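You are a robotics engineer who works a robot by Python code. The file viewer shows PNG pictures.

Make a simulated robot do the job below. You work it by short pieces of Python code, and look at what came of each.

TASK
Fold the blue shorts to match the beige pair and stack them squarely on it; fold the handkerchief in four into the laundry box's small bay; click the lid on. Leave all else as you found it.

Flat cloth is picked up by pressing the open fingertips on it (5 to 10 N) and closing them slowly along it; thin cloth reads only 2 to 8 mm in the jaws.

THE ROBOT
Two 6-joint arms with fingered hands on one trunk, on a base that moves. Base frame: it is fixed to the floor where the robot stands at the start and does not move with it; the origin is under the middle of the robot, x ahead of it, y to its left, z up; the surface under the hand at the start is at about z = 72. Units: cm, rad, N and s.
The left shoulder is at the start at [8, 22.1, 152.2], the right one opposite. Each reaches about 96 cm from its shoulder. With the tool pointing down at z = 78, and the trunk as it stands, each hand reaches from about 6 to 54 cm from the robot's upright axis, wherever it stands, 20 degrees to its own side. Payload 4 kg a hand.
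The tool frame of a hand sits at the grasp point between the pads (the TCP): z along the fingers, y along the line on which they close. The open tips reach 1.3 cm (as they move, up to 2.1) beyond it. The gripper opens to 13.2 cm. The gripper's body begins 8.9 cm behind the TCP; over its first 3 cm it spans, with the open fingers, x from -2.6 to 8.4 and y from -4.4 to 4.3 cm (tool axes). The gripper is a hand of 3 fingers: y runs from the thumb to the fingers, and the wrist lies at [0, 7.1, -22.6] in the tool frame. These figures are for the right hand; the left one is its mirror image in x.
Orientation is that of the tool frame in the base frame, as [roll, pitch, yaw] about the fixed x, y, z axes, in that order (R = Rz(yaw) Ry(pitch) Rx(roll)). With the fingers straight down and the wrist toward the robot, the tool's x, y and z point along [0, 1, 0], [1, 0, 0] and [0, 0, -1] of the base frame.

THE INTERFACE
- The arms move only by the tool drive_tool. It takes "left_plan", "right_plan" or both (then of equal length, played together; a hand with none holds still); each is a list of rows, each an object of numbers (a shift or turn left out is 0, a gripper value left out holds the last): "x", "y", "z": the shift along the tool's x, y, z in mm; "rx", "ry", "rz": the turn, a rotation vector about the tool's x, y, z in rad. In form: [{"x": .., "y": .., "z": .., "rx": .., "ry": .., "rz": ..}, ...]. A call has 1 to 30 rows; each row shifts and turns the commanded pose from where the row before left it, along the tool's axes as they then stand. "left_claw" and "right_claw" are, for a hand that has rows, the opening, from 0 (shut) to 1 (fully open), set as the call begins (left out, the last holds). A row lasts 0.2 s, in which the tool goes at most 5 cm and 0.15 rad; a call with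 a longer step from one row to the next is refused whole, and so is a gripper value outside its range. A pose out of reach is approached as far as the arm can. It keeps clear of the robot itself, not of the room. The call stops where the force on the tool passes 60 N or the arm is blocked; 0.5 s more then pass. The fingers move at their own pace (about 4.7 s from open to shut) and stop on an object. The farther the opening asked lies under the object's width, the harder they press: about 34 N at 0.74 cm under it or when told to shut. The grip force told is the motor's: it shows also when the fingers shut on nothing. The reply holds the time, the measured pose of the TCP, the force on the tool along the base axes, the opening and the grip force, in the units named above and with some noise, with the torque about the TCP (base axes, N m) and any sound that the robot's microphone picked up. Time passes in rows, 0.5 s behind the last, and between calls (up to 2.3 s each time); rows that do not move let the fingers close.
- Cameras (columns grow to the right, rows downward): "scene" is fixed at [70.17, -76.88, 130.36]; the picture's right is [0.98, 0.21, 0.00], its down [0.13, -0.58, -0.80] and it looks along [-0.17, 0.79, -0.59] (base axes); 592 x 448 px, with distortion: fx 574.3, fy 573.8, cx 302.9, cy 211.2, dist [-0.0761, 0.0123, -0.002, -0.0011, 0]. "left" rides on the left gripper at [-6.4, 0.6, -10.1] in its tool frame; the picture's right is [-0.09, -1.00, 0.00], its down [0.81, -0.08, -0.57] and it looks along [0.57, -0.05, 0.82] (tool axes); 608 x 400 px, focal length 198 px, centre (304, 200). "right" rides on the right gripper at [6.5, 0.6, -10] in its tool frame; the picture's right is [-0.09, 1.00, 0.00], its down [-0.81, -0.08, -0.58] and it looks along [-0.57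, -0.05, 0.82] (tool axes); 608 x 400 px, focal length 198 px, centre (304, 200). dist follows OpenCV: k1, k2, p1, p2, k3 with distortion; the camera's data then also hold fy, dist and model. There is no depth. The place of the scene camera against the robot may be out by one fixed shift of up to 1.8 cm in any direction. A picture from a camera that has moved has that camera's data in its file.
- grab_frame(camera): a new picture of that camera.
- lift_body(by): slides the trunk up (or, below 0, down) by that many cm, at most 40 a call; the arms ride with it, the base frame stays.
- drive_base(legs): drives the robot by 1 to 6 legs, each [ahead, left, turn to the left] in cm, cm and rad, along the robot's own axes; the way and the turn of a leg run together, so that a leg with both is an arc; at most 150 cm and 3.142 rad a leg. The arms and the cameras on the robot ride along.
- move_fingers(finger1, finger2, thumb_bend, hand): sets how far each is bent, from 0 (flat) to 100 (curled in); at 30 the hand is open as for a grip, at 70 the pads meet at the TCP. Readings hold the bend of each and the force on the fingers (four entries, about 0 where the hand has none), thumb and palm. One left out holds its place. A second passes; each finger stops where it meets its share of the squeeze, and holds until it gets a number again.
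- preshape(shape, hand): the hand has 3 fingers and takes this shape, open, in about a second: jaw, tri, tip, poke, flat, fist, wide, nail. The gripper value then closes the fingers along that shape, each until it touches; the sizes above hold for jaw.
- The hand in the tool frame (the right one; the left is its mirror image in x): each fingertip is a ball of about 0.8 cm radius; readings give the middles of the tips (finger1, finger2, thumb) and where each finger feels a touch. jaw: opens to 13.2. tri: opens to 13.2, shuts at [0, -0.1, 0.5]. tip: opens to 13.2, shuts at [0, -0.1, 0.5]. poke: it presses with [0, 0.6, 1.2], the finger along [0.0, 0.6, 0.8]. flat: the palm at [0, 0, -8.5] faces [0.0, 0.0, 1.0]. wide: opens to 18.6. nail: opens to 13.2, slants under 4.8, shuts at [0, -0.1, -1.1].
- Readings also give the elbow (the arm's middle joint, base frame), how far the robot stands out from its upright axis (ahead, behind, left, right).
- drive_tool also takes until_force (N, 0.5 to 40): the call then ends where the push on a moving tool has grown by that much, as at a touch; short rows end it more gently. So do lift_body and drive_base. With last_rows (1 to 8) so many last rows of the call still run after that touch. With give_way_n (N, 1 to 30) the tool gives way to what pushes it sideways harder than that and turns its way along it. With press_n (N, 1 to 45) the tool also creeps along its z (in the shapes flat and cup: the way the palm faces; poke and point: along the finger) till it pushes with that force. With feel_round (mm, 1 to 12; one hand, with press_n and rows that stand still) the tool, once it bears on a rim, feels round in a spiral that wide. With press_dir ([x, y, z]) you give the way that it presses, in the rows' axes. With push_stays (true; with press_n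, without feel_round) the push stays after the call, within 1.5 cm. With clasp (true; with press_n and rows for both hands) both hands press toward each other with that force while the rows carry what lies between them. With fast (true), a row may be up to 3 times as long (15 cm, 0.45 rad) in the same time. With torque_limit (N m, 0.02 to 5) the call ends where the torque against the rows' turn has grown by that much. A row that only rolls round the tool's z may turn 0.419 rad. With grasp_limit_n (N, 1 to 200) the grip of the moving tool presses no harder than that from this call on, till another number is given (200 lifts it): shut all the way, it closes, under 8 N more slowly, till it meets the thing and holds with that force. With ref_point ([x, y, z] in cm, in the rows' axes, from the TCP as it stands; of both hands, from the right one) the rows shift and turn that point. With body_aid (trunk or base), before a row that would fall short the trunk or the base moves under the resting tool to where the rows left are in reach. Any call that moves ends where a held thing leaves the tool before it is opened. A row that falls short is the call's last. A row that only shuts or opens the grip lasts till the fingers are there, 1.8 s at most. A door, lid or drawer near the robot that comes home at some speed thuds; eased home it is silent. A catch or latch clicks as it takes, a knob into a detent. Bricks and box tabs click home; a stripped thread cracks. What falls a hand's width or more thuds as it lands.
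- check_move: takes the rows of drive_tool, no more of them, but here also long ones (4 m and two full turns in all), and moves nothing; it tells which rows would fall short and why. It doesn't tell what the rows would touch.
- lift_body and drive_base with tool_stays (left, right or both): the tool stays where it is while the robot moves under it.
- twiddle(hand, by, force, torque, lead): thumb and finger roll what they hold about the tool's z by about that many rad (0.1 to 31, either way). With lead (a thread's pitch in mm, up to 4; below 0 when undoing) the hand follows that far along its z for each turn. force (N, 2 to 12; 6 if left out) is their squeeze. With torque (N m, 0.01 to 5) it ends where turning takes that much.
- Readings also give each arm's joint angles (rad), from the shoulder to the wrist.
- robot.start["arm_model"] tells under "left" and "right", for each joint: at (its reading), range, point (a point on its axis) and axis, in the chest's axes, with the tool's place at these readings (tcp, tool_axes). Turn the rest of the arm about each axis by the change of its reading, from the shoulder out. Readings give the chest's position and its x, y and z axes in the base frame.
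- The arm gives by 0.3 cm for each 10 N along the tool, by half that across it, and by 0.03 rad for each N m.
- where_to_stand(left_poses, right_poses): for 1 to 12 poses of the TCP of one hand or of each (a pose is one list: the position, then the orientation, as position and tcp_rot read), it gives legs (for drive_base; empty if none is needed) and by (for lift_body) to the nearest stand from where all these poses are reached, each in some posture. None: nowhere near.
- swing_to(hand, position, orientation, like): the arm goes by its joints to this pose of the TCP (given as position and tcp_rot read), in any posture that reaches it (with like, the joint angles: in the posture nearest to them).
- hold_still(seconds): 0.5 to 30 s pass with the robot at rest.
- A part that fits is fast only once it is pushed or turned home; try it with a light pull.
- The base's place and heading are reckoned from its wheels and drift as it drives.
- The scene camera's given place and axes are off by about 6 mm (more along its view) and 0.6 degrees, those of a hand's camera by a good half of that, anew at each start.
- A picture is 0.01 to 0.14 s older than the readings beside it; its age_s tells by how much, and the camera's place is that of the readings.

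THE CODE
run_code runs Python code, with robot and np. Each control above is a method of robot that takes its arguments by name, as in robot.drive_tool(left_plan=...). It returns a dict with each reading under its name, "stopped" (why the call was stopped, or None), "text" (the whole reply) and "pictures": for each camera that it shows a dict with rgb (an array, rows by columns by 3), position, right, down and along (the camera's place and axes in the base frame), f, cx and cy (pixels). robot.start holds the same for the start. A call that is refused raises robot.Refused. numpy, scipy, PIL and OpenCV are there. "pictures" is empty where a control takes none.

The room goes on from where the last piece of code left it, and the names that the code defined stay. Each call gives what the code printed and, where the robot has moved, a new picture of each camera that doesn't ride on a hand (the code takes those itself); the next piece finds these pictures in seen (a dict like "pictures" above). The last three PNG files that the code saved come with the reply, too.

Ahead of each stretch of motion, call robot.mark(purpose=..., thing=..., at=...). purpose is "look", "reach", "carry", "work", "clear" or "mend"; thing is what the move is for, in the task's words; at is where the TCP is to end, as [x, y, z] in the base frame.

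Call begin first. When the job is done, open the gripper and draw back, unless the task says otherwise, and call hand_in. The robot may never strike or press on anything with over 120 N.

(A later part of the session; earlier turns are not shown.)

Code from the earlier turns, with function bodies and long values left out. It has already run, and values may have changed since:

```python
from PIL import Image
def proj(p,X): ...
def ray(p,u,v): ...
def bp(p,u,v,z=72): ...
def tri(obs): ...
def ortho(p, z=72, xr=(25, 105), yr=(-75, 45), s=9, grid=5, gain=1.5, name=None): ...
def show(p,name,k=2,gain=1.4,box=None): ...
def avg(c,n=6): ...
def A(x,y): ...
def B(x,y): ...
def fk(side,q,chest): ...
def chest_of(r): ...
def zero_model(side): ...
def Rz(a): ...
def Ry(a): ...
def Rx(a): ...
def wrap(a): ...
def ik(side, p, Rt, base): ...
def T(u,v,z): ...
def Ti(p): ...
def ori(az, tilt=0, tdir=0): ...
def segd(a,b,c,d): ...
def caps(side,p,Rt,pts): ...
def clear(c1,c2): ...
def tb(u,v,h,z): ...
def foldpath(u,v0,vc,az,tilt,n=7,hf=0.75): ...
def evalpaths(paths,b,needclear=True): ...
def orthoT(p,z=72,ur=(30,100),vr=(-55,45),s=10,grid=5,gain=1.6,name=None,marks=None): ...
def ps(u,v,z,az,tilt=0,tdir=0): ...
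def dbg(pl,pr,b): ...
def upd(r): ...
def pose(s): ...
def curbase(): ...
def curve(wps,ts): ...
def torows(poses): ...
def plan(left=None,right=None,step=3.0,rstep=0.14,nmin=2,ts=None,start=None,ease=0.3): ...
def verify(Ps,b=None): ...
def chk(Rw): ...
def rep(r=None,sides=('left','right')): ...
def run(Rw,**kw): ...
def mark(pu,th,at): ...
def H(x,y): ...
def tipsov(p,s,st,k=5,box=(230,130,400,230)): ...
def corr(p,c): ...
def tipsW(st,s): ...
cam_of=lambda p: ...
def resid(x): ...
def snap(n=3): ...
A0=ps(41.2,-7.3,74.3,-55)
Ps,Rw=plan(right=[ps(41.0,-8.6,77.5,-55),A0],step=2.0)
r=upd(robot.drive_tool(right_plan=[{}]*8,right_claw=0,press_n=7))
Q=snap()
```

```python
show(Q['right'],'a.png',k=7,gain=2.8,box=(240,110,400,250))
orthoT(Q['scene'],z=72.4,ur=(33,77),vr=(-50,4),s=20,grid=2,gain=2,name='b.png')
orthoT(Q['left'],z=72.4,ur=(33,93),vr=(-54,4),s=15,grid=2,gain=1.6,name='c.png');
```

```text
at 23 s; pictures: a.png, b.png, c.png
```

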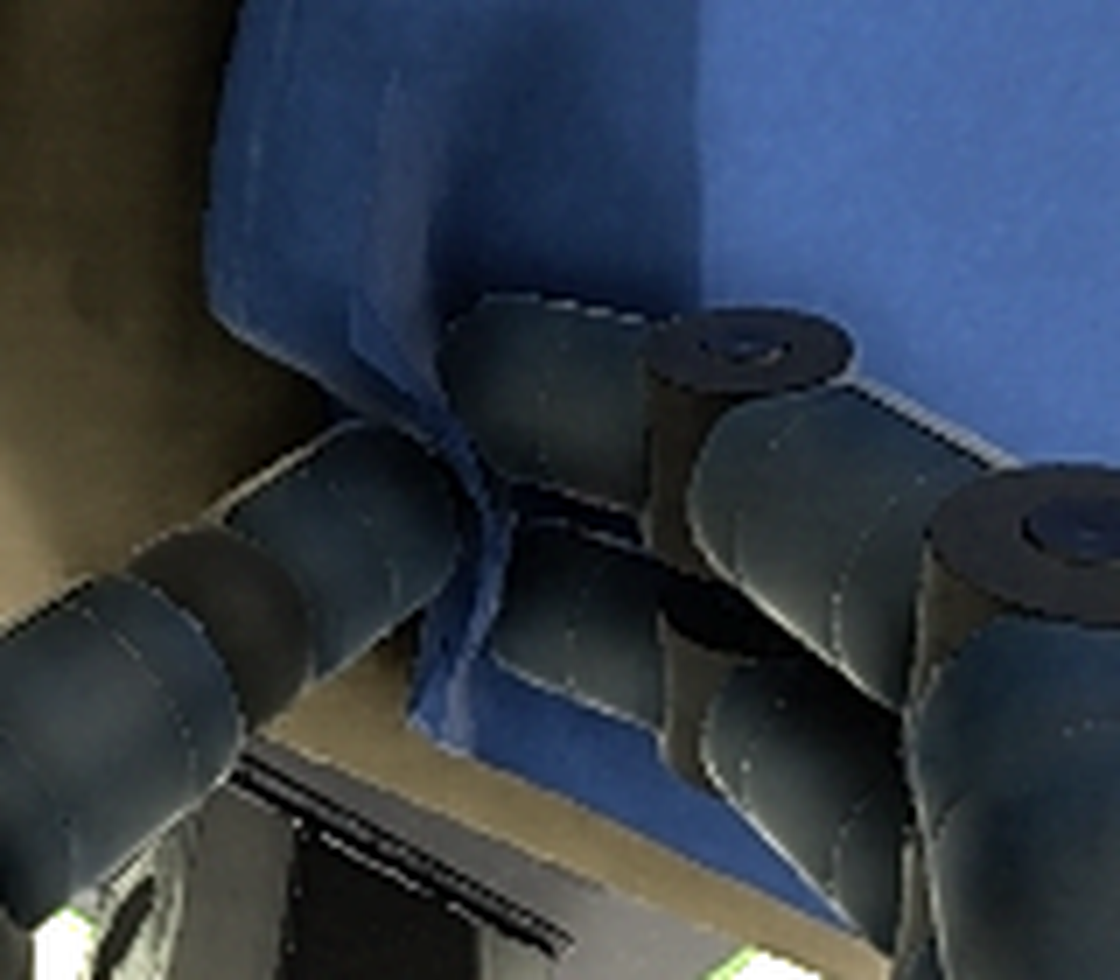

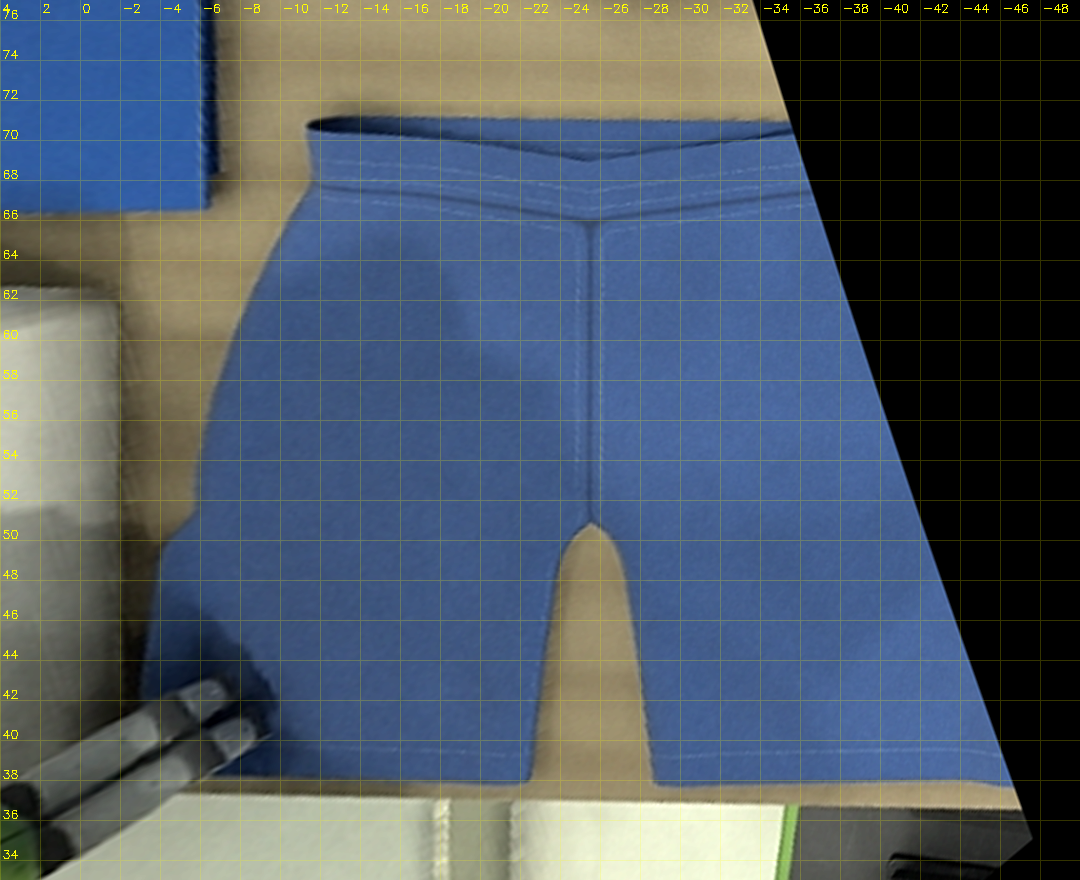

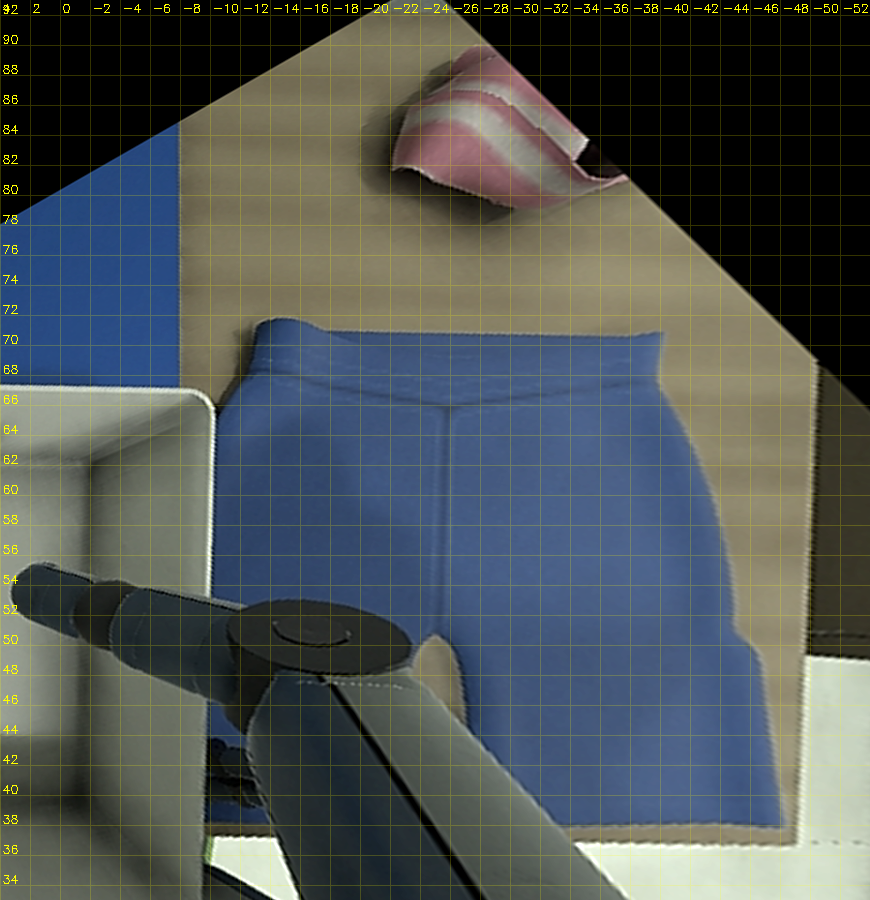

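```python
Ps,Rw=plan(left=[ps(55,8,86,106,20,180),ps(60,2,85.5,100,12,180),ps(66.5,-9,83,93,4,180),ps(68.5,-14.1,76.5,90)],
 right=[ps(41.8,-8.8,76.5,-58,5,-90),ps(43.2,-13,78.5,-68,15,-90),ps(44,-15.8,79,-76,23,-90),ps(44.2,-16.5,79,-78,25,-90)],ts=[0,1,2,3.2,4.4],step=3.0); verify(Ps);chk(Rw)
mark('reach','blue shorts',Ps['left'][-1][0])
r=run(Rw,left_claw=2.9/13.2); rep(r)
Q=snap(); show(Q['right'],'a.png',gain=2); show(Q['left'],'b.png',gain=2)
orthoT(Q['left'],z=72.6,ur=(56,80),vr=(-30,0),s=30,grid=2,gain=2,name='c.png');
```

```text
rows 22 margin {'left': (0.05, 8, [0.67, 0.21, 0.0, 1.91, 0.89, -1.96, 1.58]), 'right': (0.47, 5, [-0.9, 0.43, 0.0, 1.31, 0.74, -1.53, 1.8])} clear 5.7
every row is in reach
left fingertips at the last pose, as now bent (base frame): [[68.2, -18.3, 76.1], [65.8, -18.1, 76.1], [66.5, -23.5, 76.2]]
right fingertips at the last pose, as now bent (base frame): [[43.6, -21.0, 78.1], [41.2, -21.4, 77.8], [42.2, -20.0, 78.7]]
t 28.2 stopped: None []
left [ 68.48 -14.15  76.52] w 2.92 g 0.1 F [0.4, -0.1, 0.7] tips [[69.7, -11.9, 76.1], [67.3, -11.9, 76.0], [68.5, -16.4, 76.1]] q [0.183, 0.487, 0.0, 1.258, 0.709, -1.728, 1.651]
right [ 44.09 -16.53  78.74] w 0.0 g 34.0 F [1.1, -0.3, -0.7] tips [[45.4, -16.6, 78.2], [43.1, -17.3, 77.9], [44.0, -15.8, 78.7]] q [-0.641, 0.159, 0.0, 1.653, 1.04, -1.368, 1.85]
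base [  2.3 -30.2 128.4] -8.0
at 28 s; pictures: scene, a.png, b.png, c.png
```

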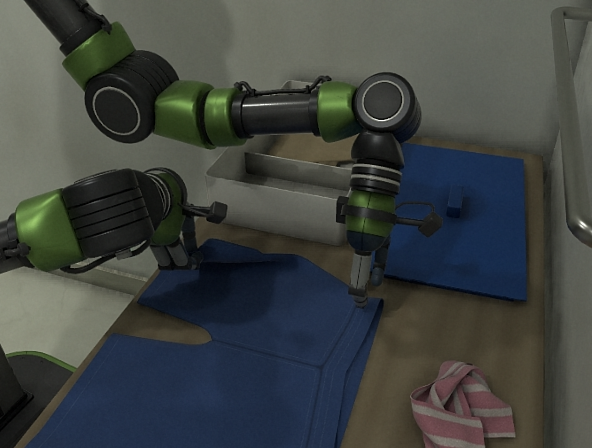

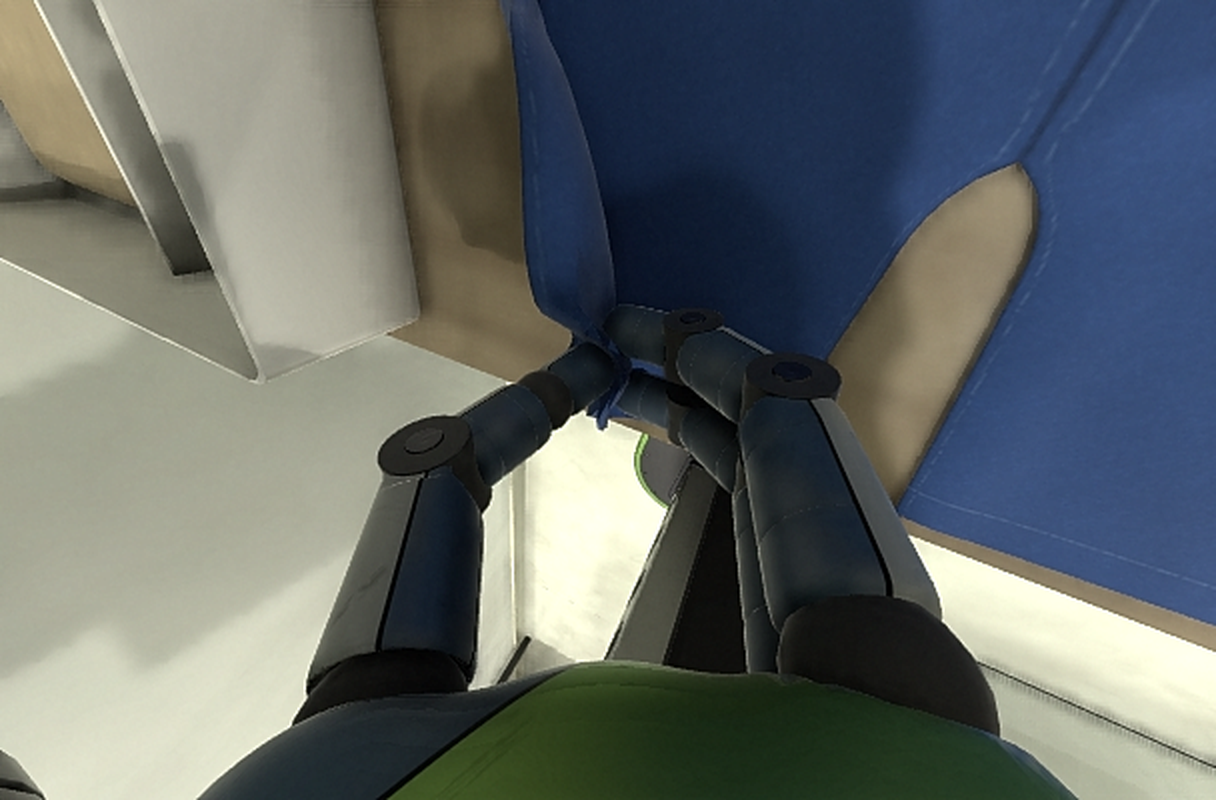

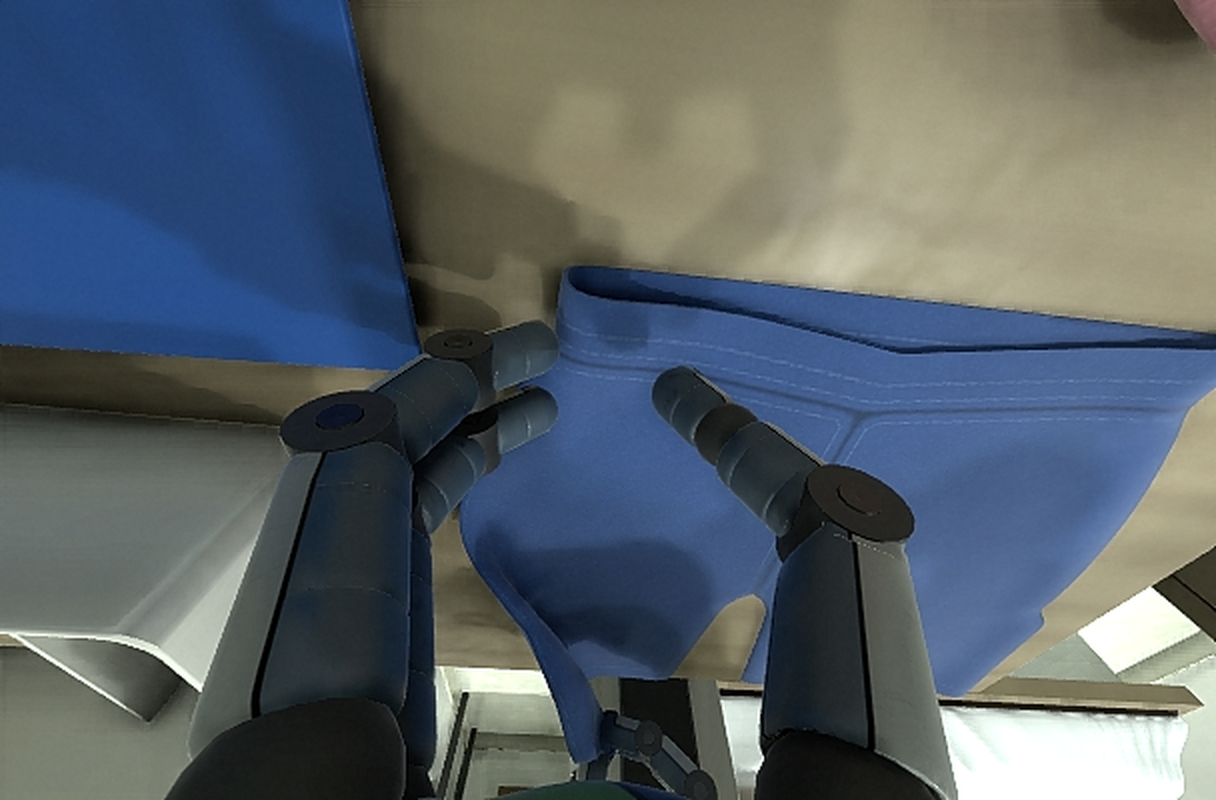

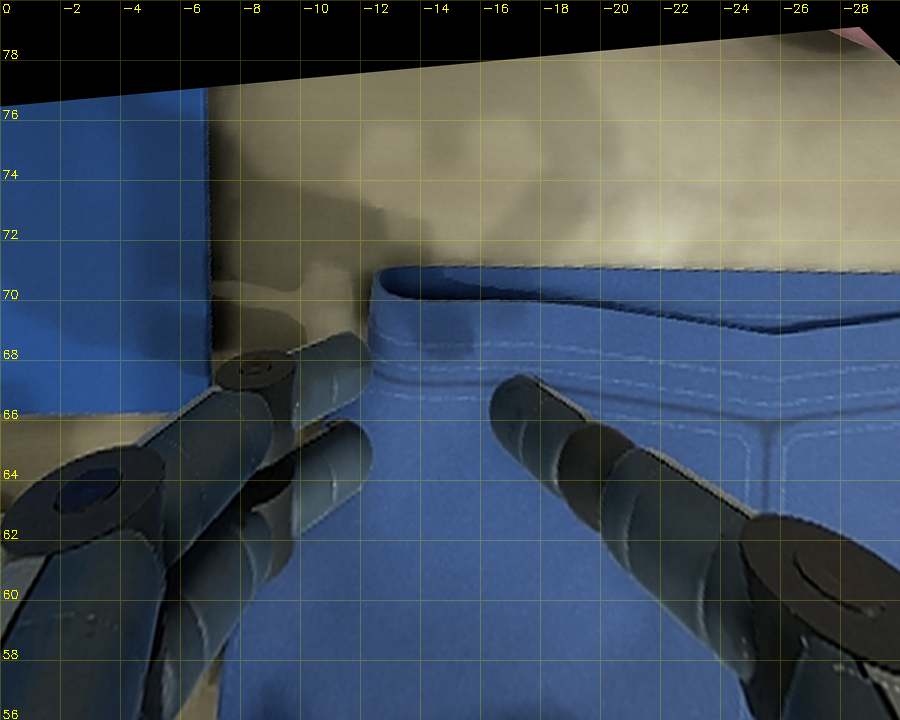

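```python
def pinch(sides,fy=None,n=7,press=7,pre=6):
    r=upd(robot.drive_tool(**{s+'_plan':[{}]*pre for s in sides},press_n=press)); rep(r,sides)
    fy=fy or {}
    k=5
    r=upd(robot.drive_tool(**{s+'_plan':[{}]+[{'y':fy.get(s,0)*10/k}]*k+[{}]*(n-k-1) for s in sides},**{s+'_claw':0 for s in sides},press_n=press)); rep(r,sides)
    return r
Ps,Rw=plan(left=[ps(68.3,-14.7,74.2,90)],step=1.5)
mark('reach','blue shorts',T(68.3,-14.7,73.6))
r=run(Rw)
r=pinch(['left'],{'left':-1.4},pre=7)
Q=snap(); show(Q['left'],'b.png',gain=2); show(Q['left'],'a.png',k=7,gain=2.2,box=(220,110,380,250))
```

```text
t 30.5 stopped: None []
left [ 68.3  -14.74  73.63] w 2.88 g 0.0 F [-1.8, 0.6, 7.6] tips [[69.5, -12.5, 73.2], [67.2, -12.5, 73.1], [68.3, -17.0, 73.2]] q [0.175, 0.482, 0.0, 1.18, 0.702, -1.658, 1.604]
base [  2.2 -30.2 128.4] -8.0
t 34.0 stopped: None []
left [ 68.39 -16.06  73.69] w 0.05 g 34.4 F [0.8, 2.8, 7.6] tips [[69.6, -15.5, 73.1], [67.2, -15.6, 73.1], [68.4, -17.4, 73.3]] q [0.148, 0.48, 0.0, 1.185, 0.698, -1.641, 1.623]
base [  2.2 -30.2 128.4] -8.0
at 34 s; pictures: scene, b.png, a.png
```

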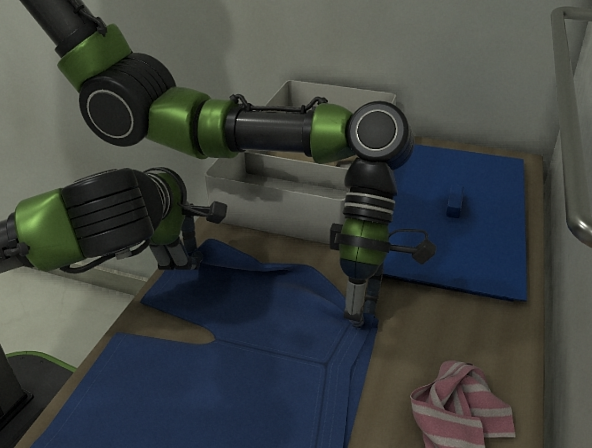

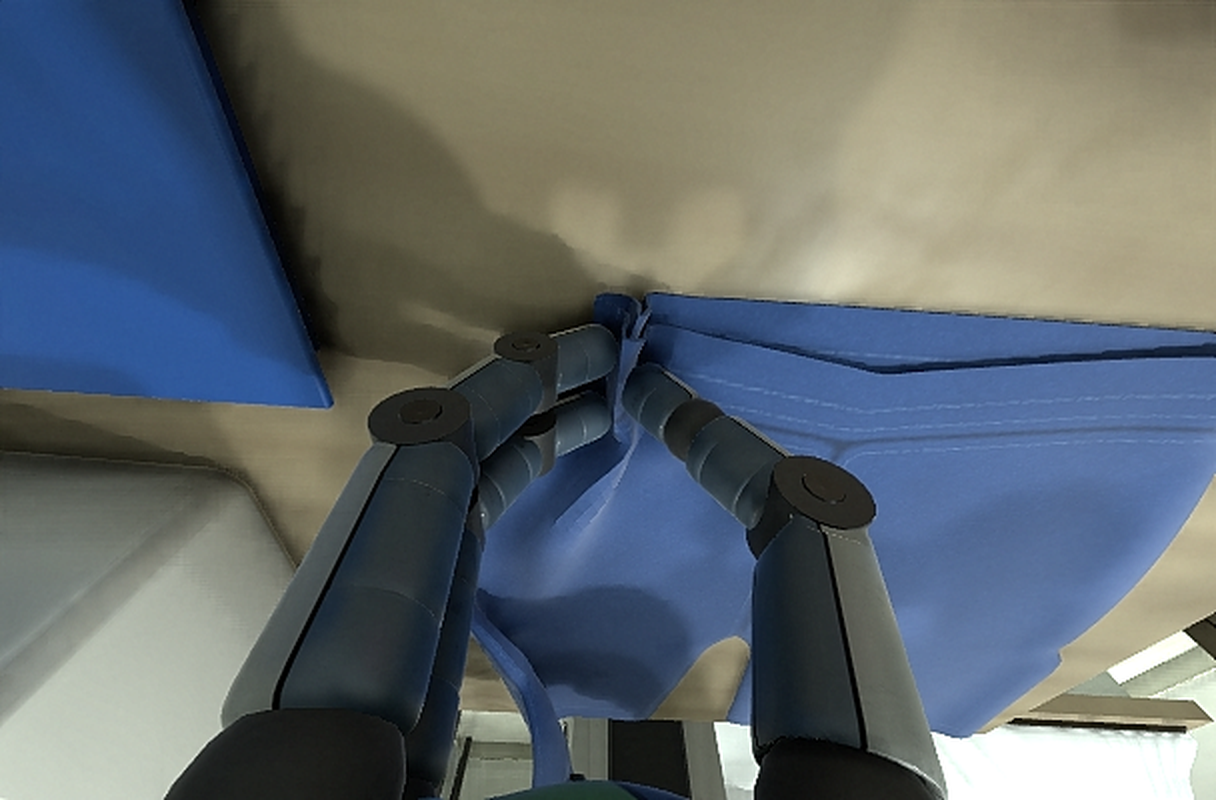

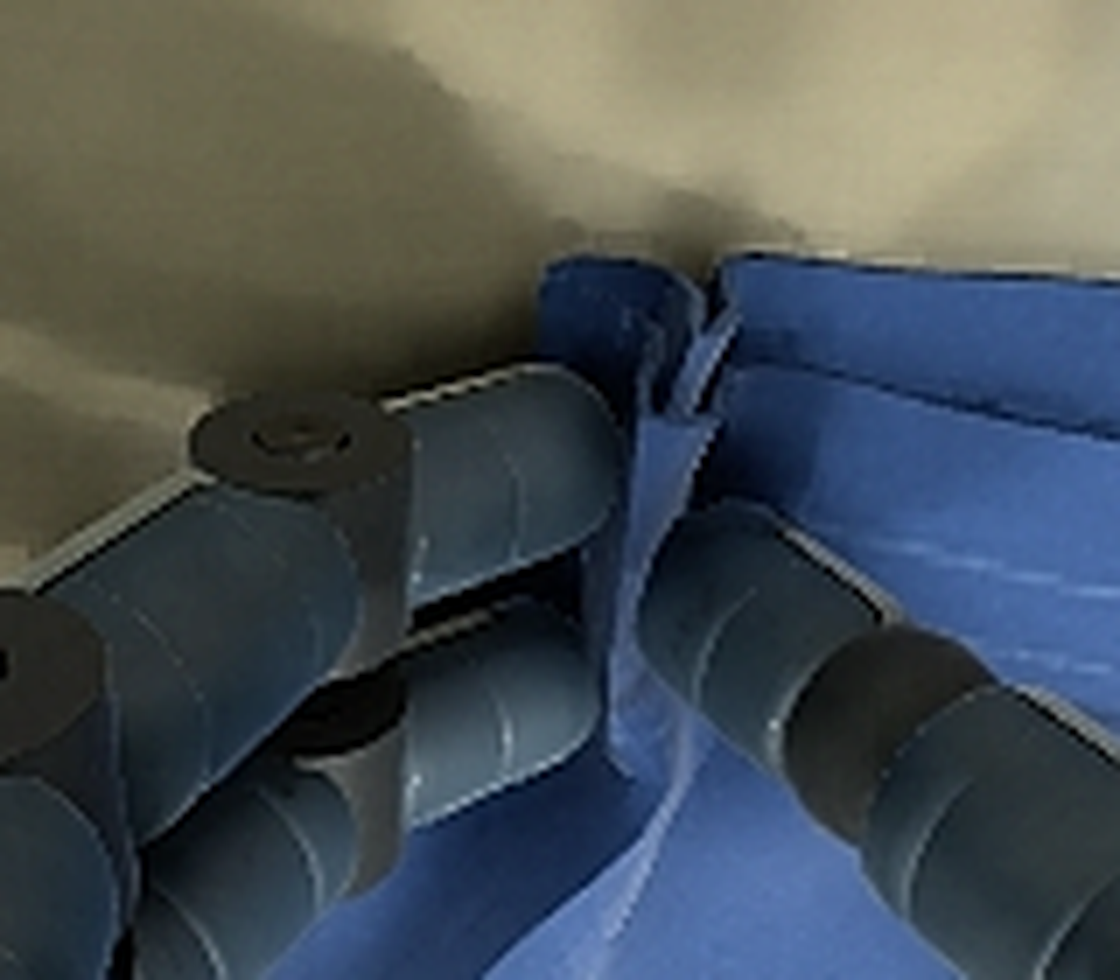

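```python
for nm,uv in [('hemR',(970,733)),('notch',(1060,655)),('crotch',(738,638)),('frontV',(877,372))]:
    print(nm,Ti(bp(Q['left'],*H(*uv),72.4)))
orthoT(Q['scene'],z=72.4,ur=(33,77),vr=(-50,4),s=20,grid=2,gain=2,name='b.png')
Lw=[ps(68.4,-18,78.3,90,3,-90),ps(68.4,-25.5,81.3,90,12,-90),ps(68.4,-32.5,79,90,20,-90),ps(68.4,-36,75.2,90,25,-90)]
Rr=[ps(42.3,-18.5,83.5,-84,25,-92),ps(41.2,-27,87.5,-97,27,-97),ps(40.9,-38,83,-112,30,-105),ps(40.9,-44,75.4,-122,30,-112)]
Ps,Rw=plan(left=Lw,right=Rr,step=2.0,ease=0.5); verify(Ps);chk(Rw)
print([round(float(np.linalg.norm(a[0]-b[0])),1) for a,b in zip(Ps['left'],Ps['right'])])
```

```text
hemR [ 38.237 -47.814  72.4  ]
notch [ 51.287 -45.301  72.4  ]
crotch [ 51.545 -25.232  72.4  ]
frontV [ 69.256 -24.911  72.4  ]
rows 25 margin {'left': (0.28, 7, [0.03, 0.51, 0.0, 1.31, 0.6, -1.73, 1.8]), 'right': (0.4, 14, [-0.26, -0.15, 0.0, 2.17, 1.08, -1.44, 2.16])} clear 3.3
every row is in reach
left fingertips at the last pose, as now bent (base frame): [[65.6, -42.0, 74.5], [63.2, -41.8, 74.6], [64.2, -43.5, 74.0]]
right fingertips at the last pose, as now bent (base frame): [[37.2, -48.7, 74.4], [35.2, -47.4, 74.5], [36.9, -47.2, 75.3]]
[24.9, 25.2, 25.5, 25.9, 26.3, 26.6, 26.9, 27.2, 27.5, 27.7, 27.8, 28.0, 28.1, 28.1, 28.2, 28.2, 28.3, 28.3, 28.4, 28.4, 28.4, 28.5, 28.5, 28.6, 28.6, 28.6]
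at 34 s; pictures: scene, b.png
```

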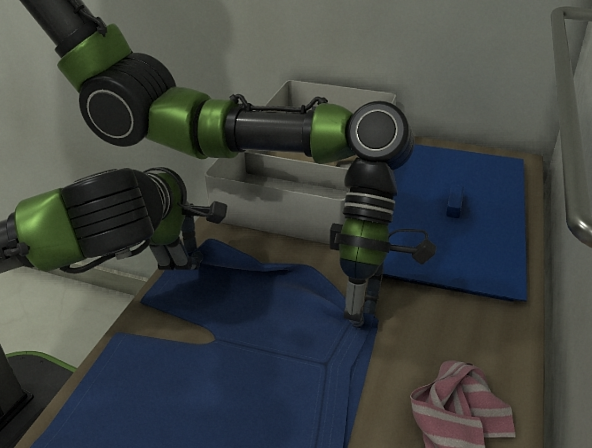

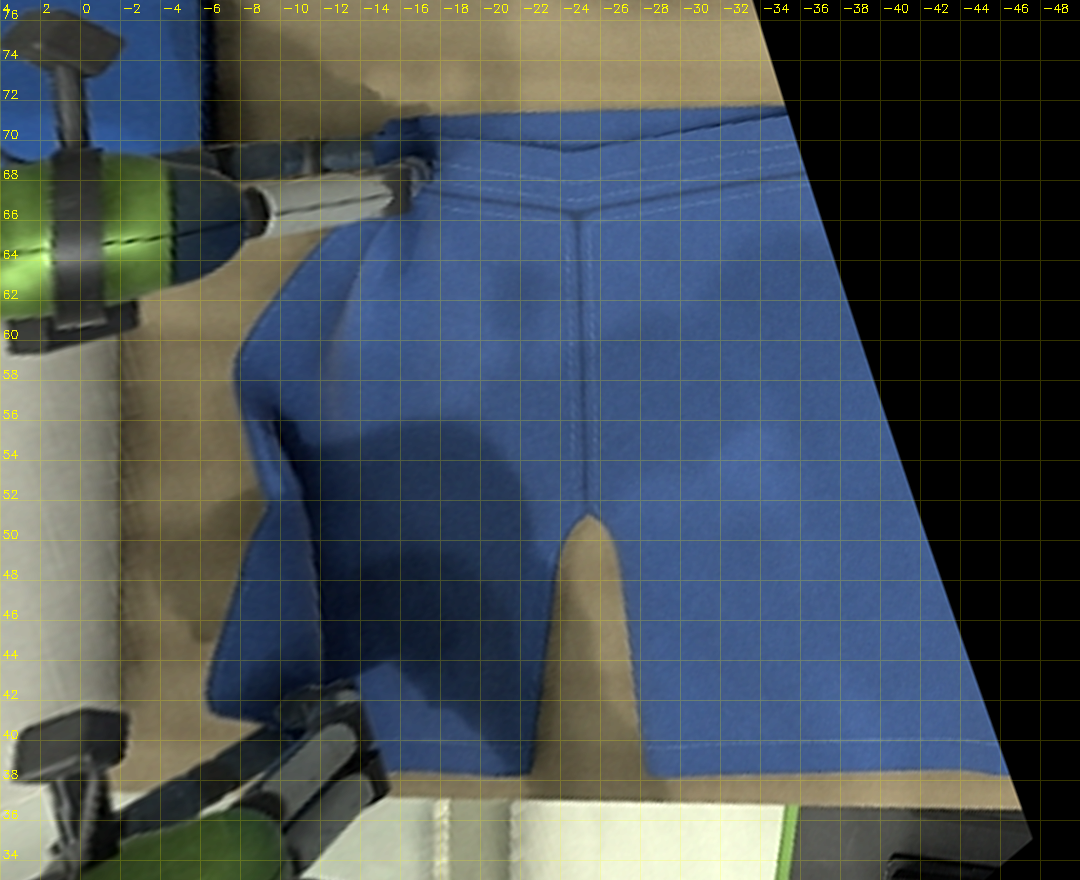

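```python
Lw=[ps(68.5,-17.8,78.0,90,3,-90),ps(68.7,-24.5,80.6,90,12,-90),ps(68.9,-30.5,78.8,90,20,-90),ps(68.9,-33.8,75.6,90,25,-90)]
Rr=[ps(42.3,-18.5,83.5,-84,25,-92),ps(41.4,-26.5,87,-97,27,-97),ps(41.2,-37.5,83,-112,30,-105),ps(41.3,-43.2,76.0,-122,30,-112)]
Ps,Rw=plan(left=Lw,right=Rr,step=2.0,ease=0.5); verify(Ps)
mark('work','blue shorts',Rr[-1][0])
r=run(Rw); rep(r)
Q=snap(); show(Q['right'],'a.png',gain=2); show(Q['left'],'b.png',gain=2); show(Q['scene'],'c.png',k=3,gain=2,box=(0,180,420,448))
```

```text
rows 24 margin {'left': (0.29, 6, [0.07, 0.51, 0.0, 1.29, 0.62, -1.72, 1.76]), 'right': (0.41, 13, [-0.3, -0.13, 0.0, 2.15, 1.06, -1.42, 2.17])} clear 3.4
t 39.2 stopped: None []
left [ 68.67 -33.97  75.27] w 0.07 g 34.1 F [0.0, 0.1, -0.1] tips [[69.9, -33.1, 74.9], [67.5, -33.3, 75.0], [68.7, -35.0, 74.4]] q [-0.318, 0.733, 0.0, 0.826, 0.241, -1.449, 2.011]
right [ 41.43 -43.22  75.88] w 0.0 g 33.7 F [3.0, 1.3, -0.6] tips [[42.3, -44.0, 75.1], [40.1, -43.0, 75.2], [41.7, -42.7, 75.8]] q [0.063, -0.288, 0.0, 1.988, 1.173, -1.337, 1.892]
base [  2.3 -30.4 128.4] -8.0
at 39 s; pictures: scene, a.png, b.png, c.png
```

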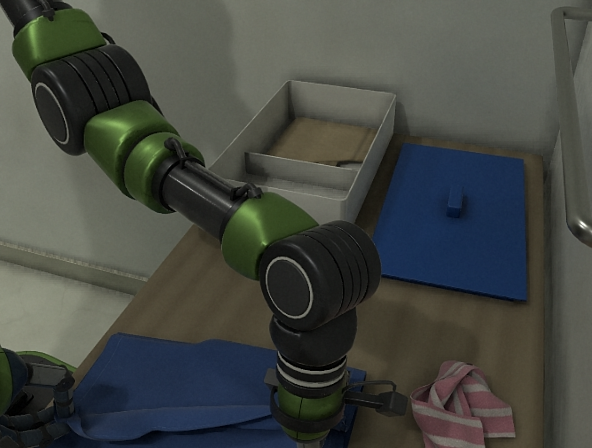

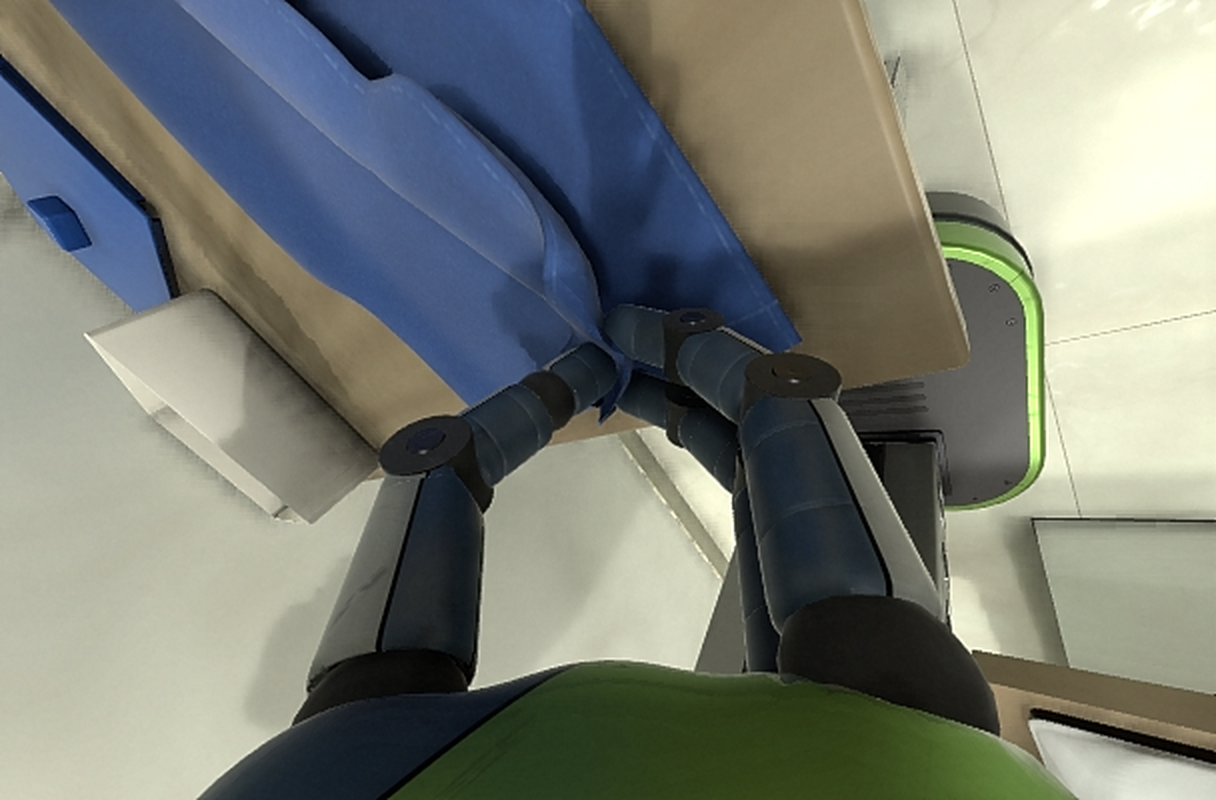

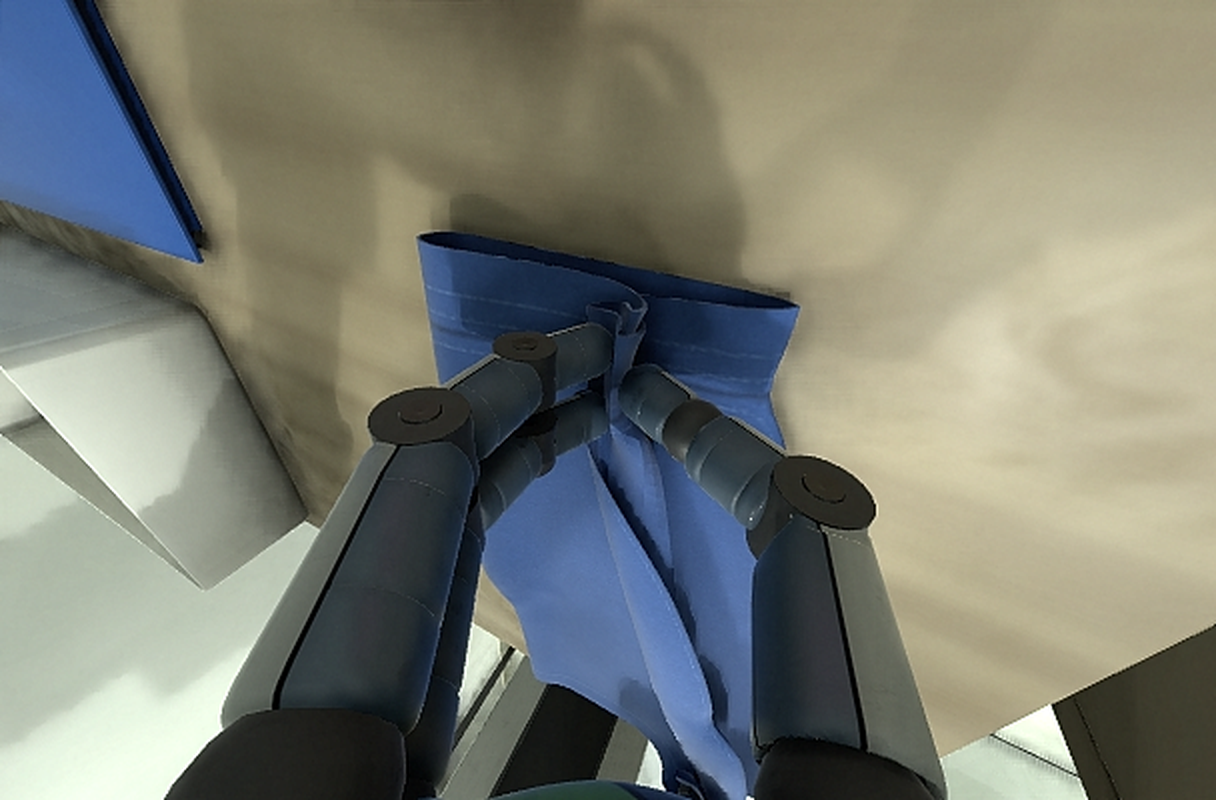

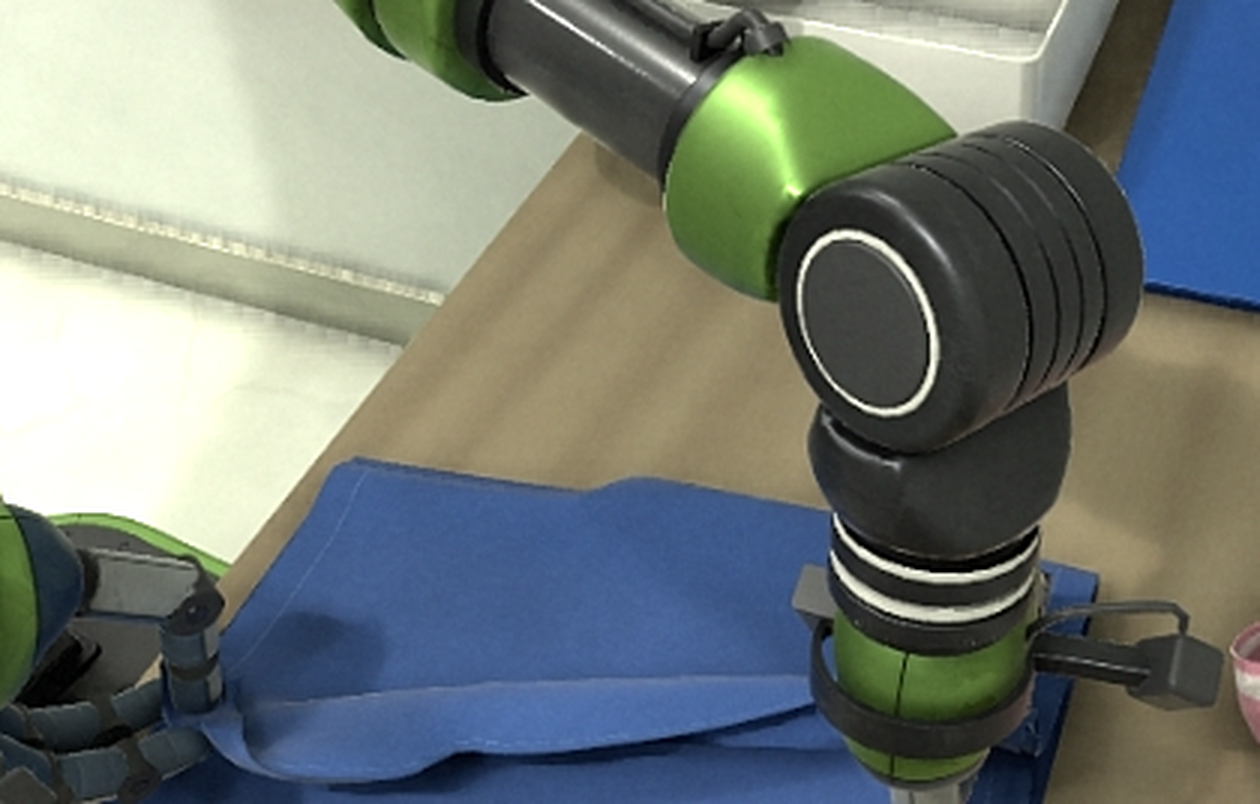

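```python
print('hemR',Ti(bp(Q['right'],*H(800,344),72.4)),'table corner',Ti(bp(Q['right'],*H(968,364),72)))
print('waistR',Ti(bp(Q['left'],*H(799,307),72.7)),'fold',Ti(bp(Q['left'],*H(417,238),72.8)))
orthoT(Q['scene'],z=72.6,ur=(33,77),vr=(-50,-14),s=20,grid=2,gain=2,name='b.png');
```

```text
hemR [ 38.73  -47.509  72.4  ] table corner [ 36.495 -51.092  72.   ]
waistR [ 71.673 -38.413  72.7  ] fold [ 71.149 -24.572  72.8  ]
at 39 s; pictures: b.png
```

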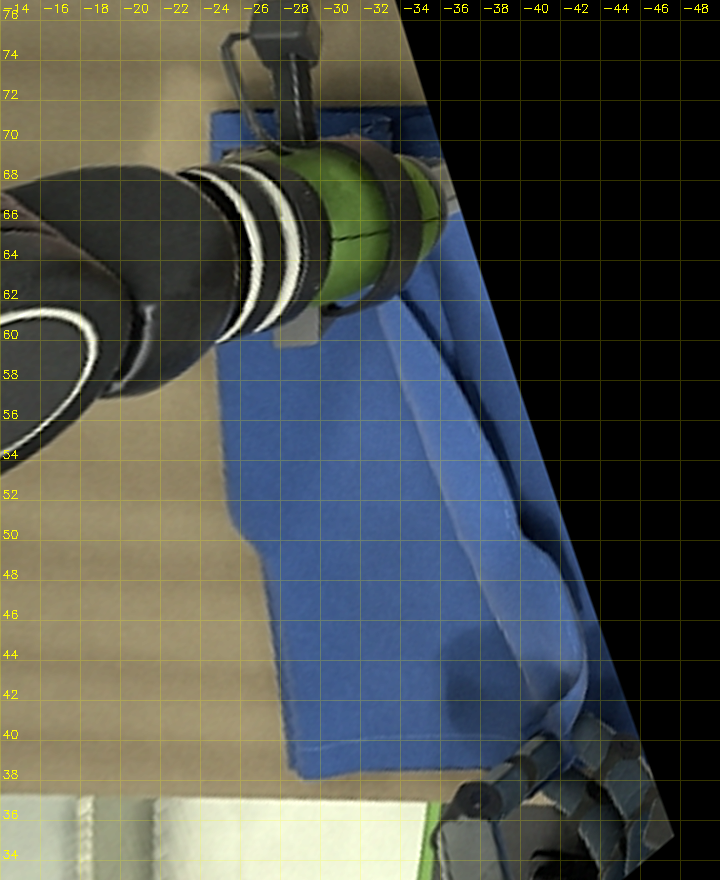

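```python
Lw=[ps(68.7,-34.2,75.7,90,25,-90),ps(68.7,-38,76.0,90,20,-90),ps(68,-40,79,90,10,-90),ps(65,-39,85,90,0,-90)]
Rr=[ps(41.3,-43.4,76.0,-122,30,-112),ps(39.3,-47.3,76.2,-122,25,-112),ps(38.5,-49,79,-115,15,-112),ps(39,-49,85,-100,5,-112)]
Ps,Rw=plan(left=Lw,right=Rr,step=2.0,ts=[0,4,9,12,16],ease=0,nmin=17); verify(Ps); chk(Rw)
mark('clear','blue shorts',Rr[-1][0])
r=run(Rw,left_claw=0.3,right_claw=0.3); rep(r)
Q=snap(); show(Q['right'],'a.png',gain=2); show(Q['left'],'b.png',gain=2)
a=orthoT(Q['left'],z=72.8,ur=(33,77),vr=(-54,-18),s=18,grid=2,gain=1.8);b=orthoT(Q['right'],z=72.8,ur=(33,77),vr=(-54,-18),s=18,grid=2,gain=1.8)
Image.fromarray(np.hstack([a,b])).save('c.png')
```

```text
rows 17 margin {'left': (0.4, 17, [-0.27, 0.57, 0.0, 1.37, 0.63, -1.61, 2.11]), 'right': (0.06, 17, [0.0, -0.1, 0.0, 2.26, 0.86, -1.95, 2.02])} clear 16.5
every row is in reach
left fingertips at the last pose, as now bent (base frame): [[62.1, -44.6, 84.3], [59.7, -44.4, 84.5], [60.7, -46.3, 84.7]]
right fingertips at the last pose, as now bent (base frame): [[35.0, -53.5, 84.4], [32.7, -52.9, 84.4], [34.2, -52.0, 84.7]]
t 43.8 stopped: None []
left [ 65.04 -38.94  85.01] w 4.15 g 0.1 F [-0.3, -1.1, -0.9] tips [[66.2, -36.1, 84.6], [63.9, -36.2, 84.5], [65.0, -41.9, 84.6]] q [-0.267, 0.562, 0.0, 1.384, 0.63, -1.614, 2.112]
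right [ 39.02 -48.93  84.97] w 4.08 g 0.1 F [0.9, -0.5, -0.2] tips [[39.8, -51.9, 84.3], [37.3, -51.4, 84.1], [39.5, -46.1, 84.8]] q [0.007, -0.101, 0.0, 2.271, 0.867, -1.95, 2.025]
base [  2.3 -30.4 128.4] -8.0
at 44 s; pictures: scene, a.png, b.png, c.png
```

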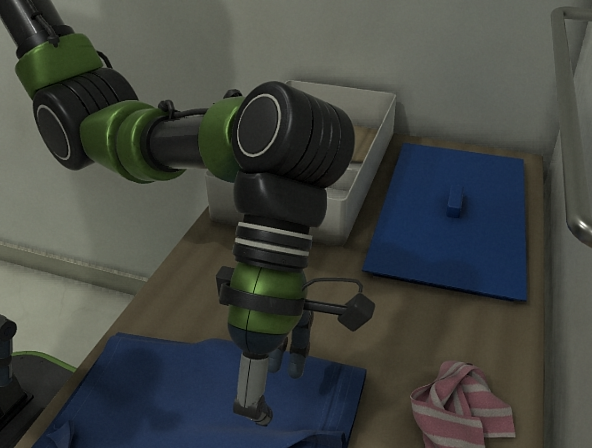

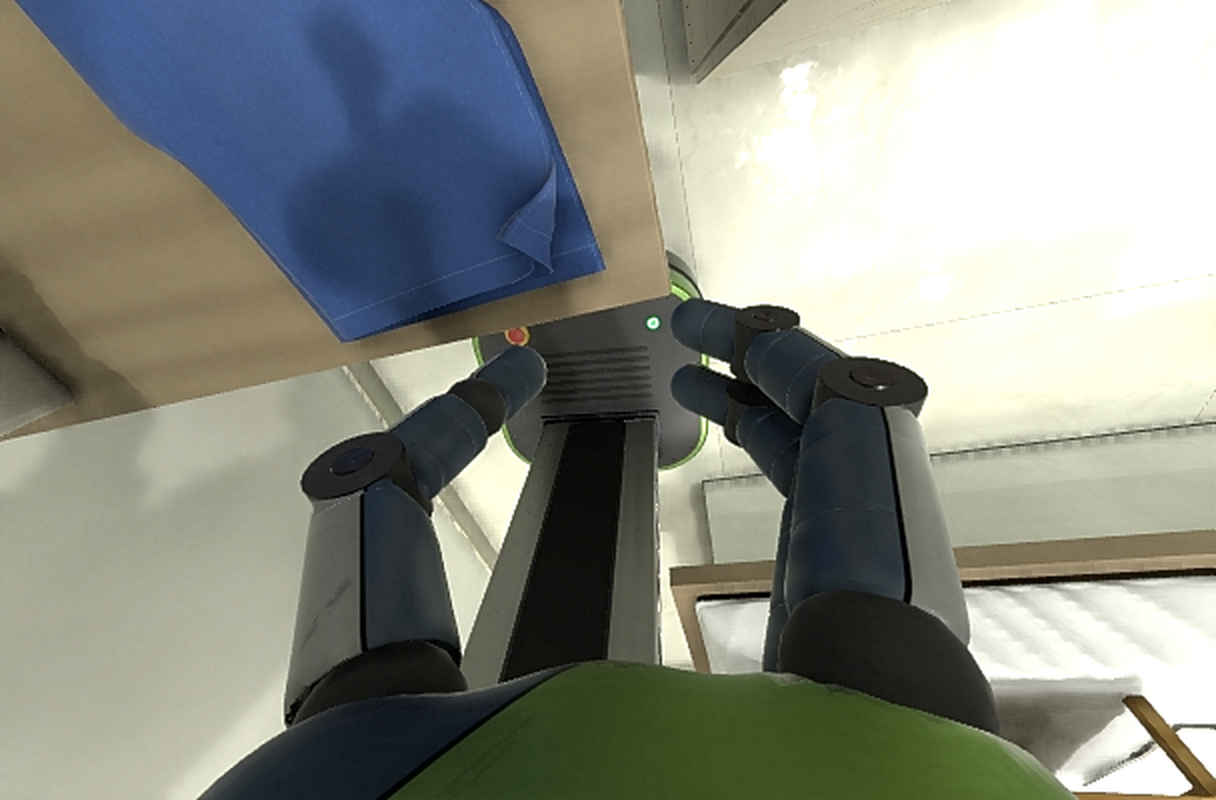

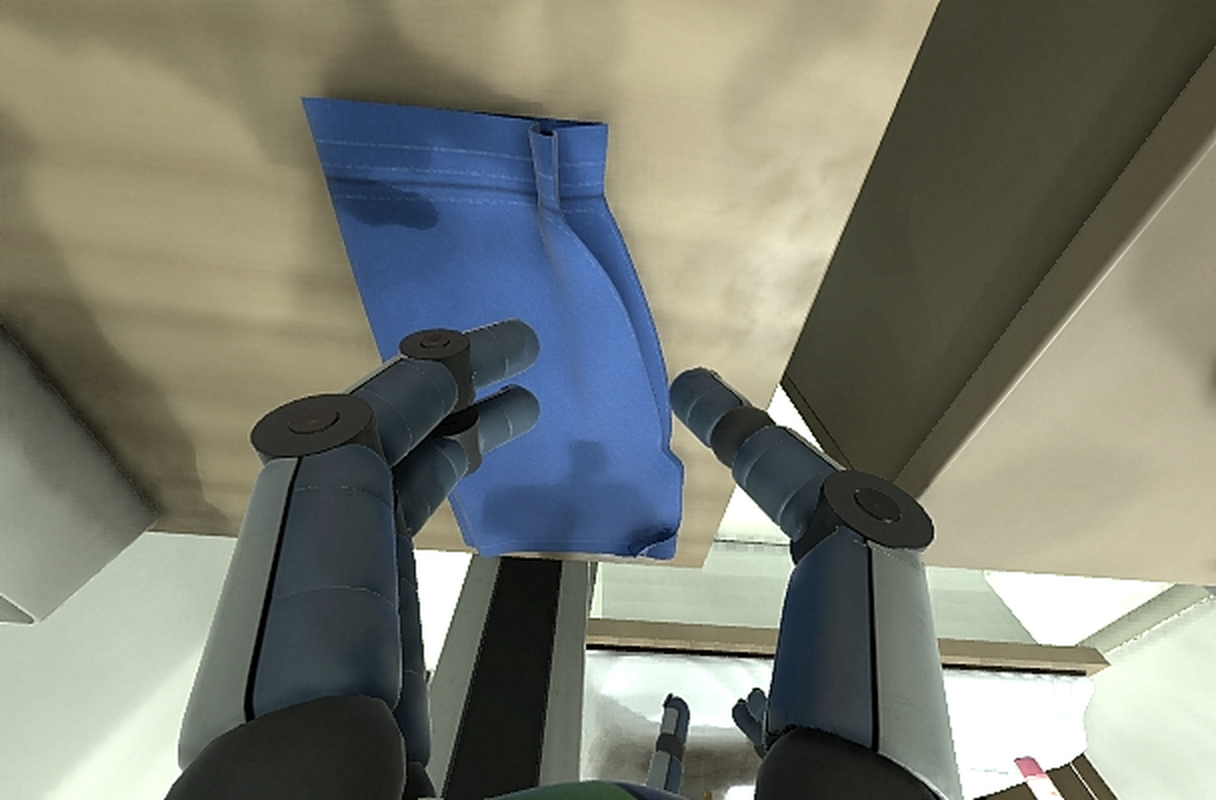

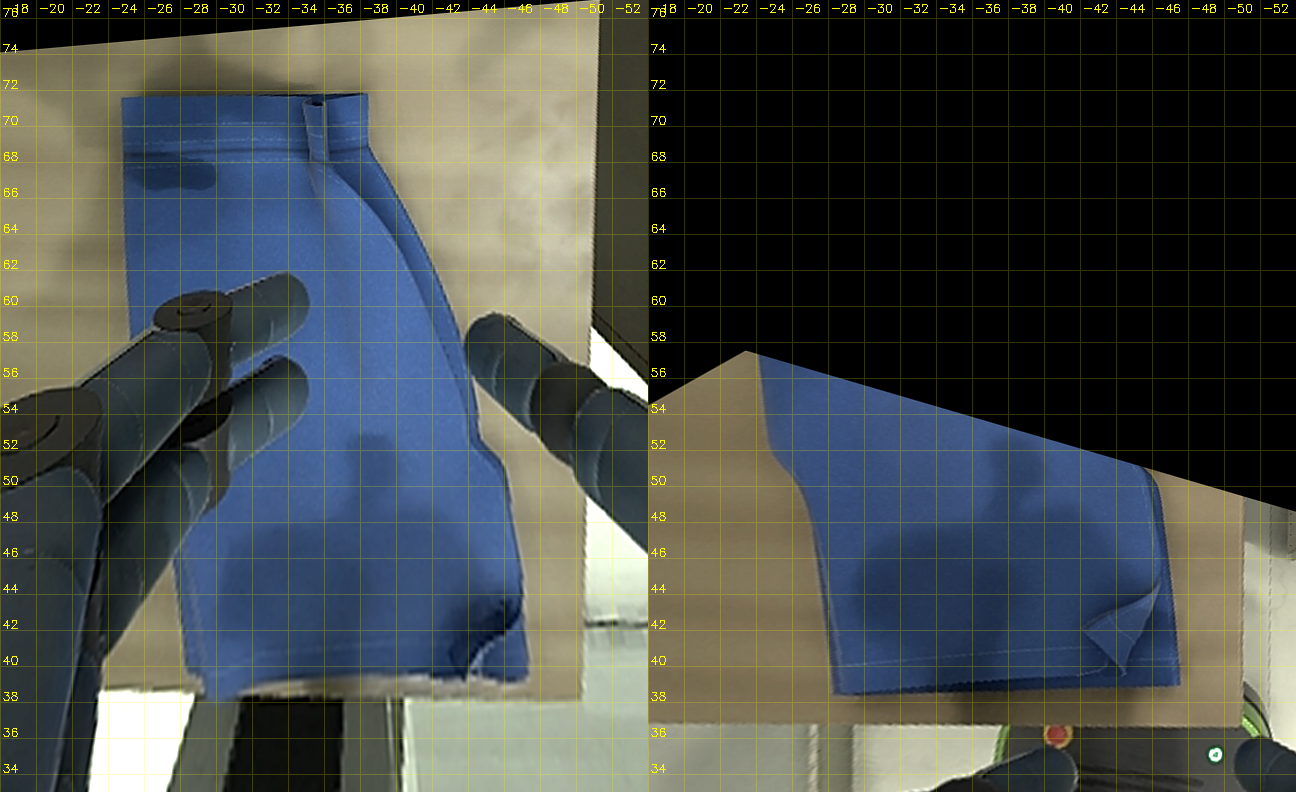

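```python
show(Q['left'],'a.png',k=9,gain=2.0,box=(220,35,350,150)); show(Q['right'],'b.png',k=9,gain=2.2,box=(210,55,330,165)); show(Q['scene'],'c.png',k=4,gain=2.2,box=(20,370,380,448))
print(Ti(tri([(Q['right'],*H(499,236)),(Q['scene'],69,421)])[0]))
```

```text
[ 42.506 -43.469  75.601]
at 44 s; pictures: a.png, b.png, c.png
```

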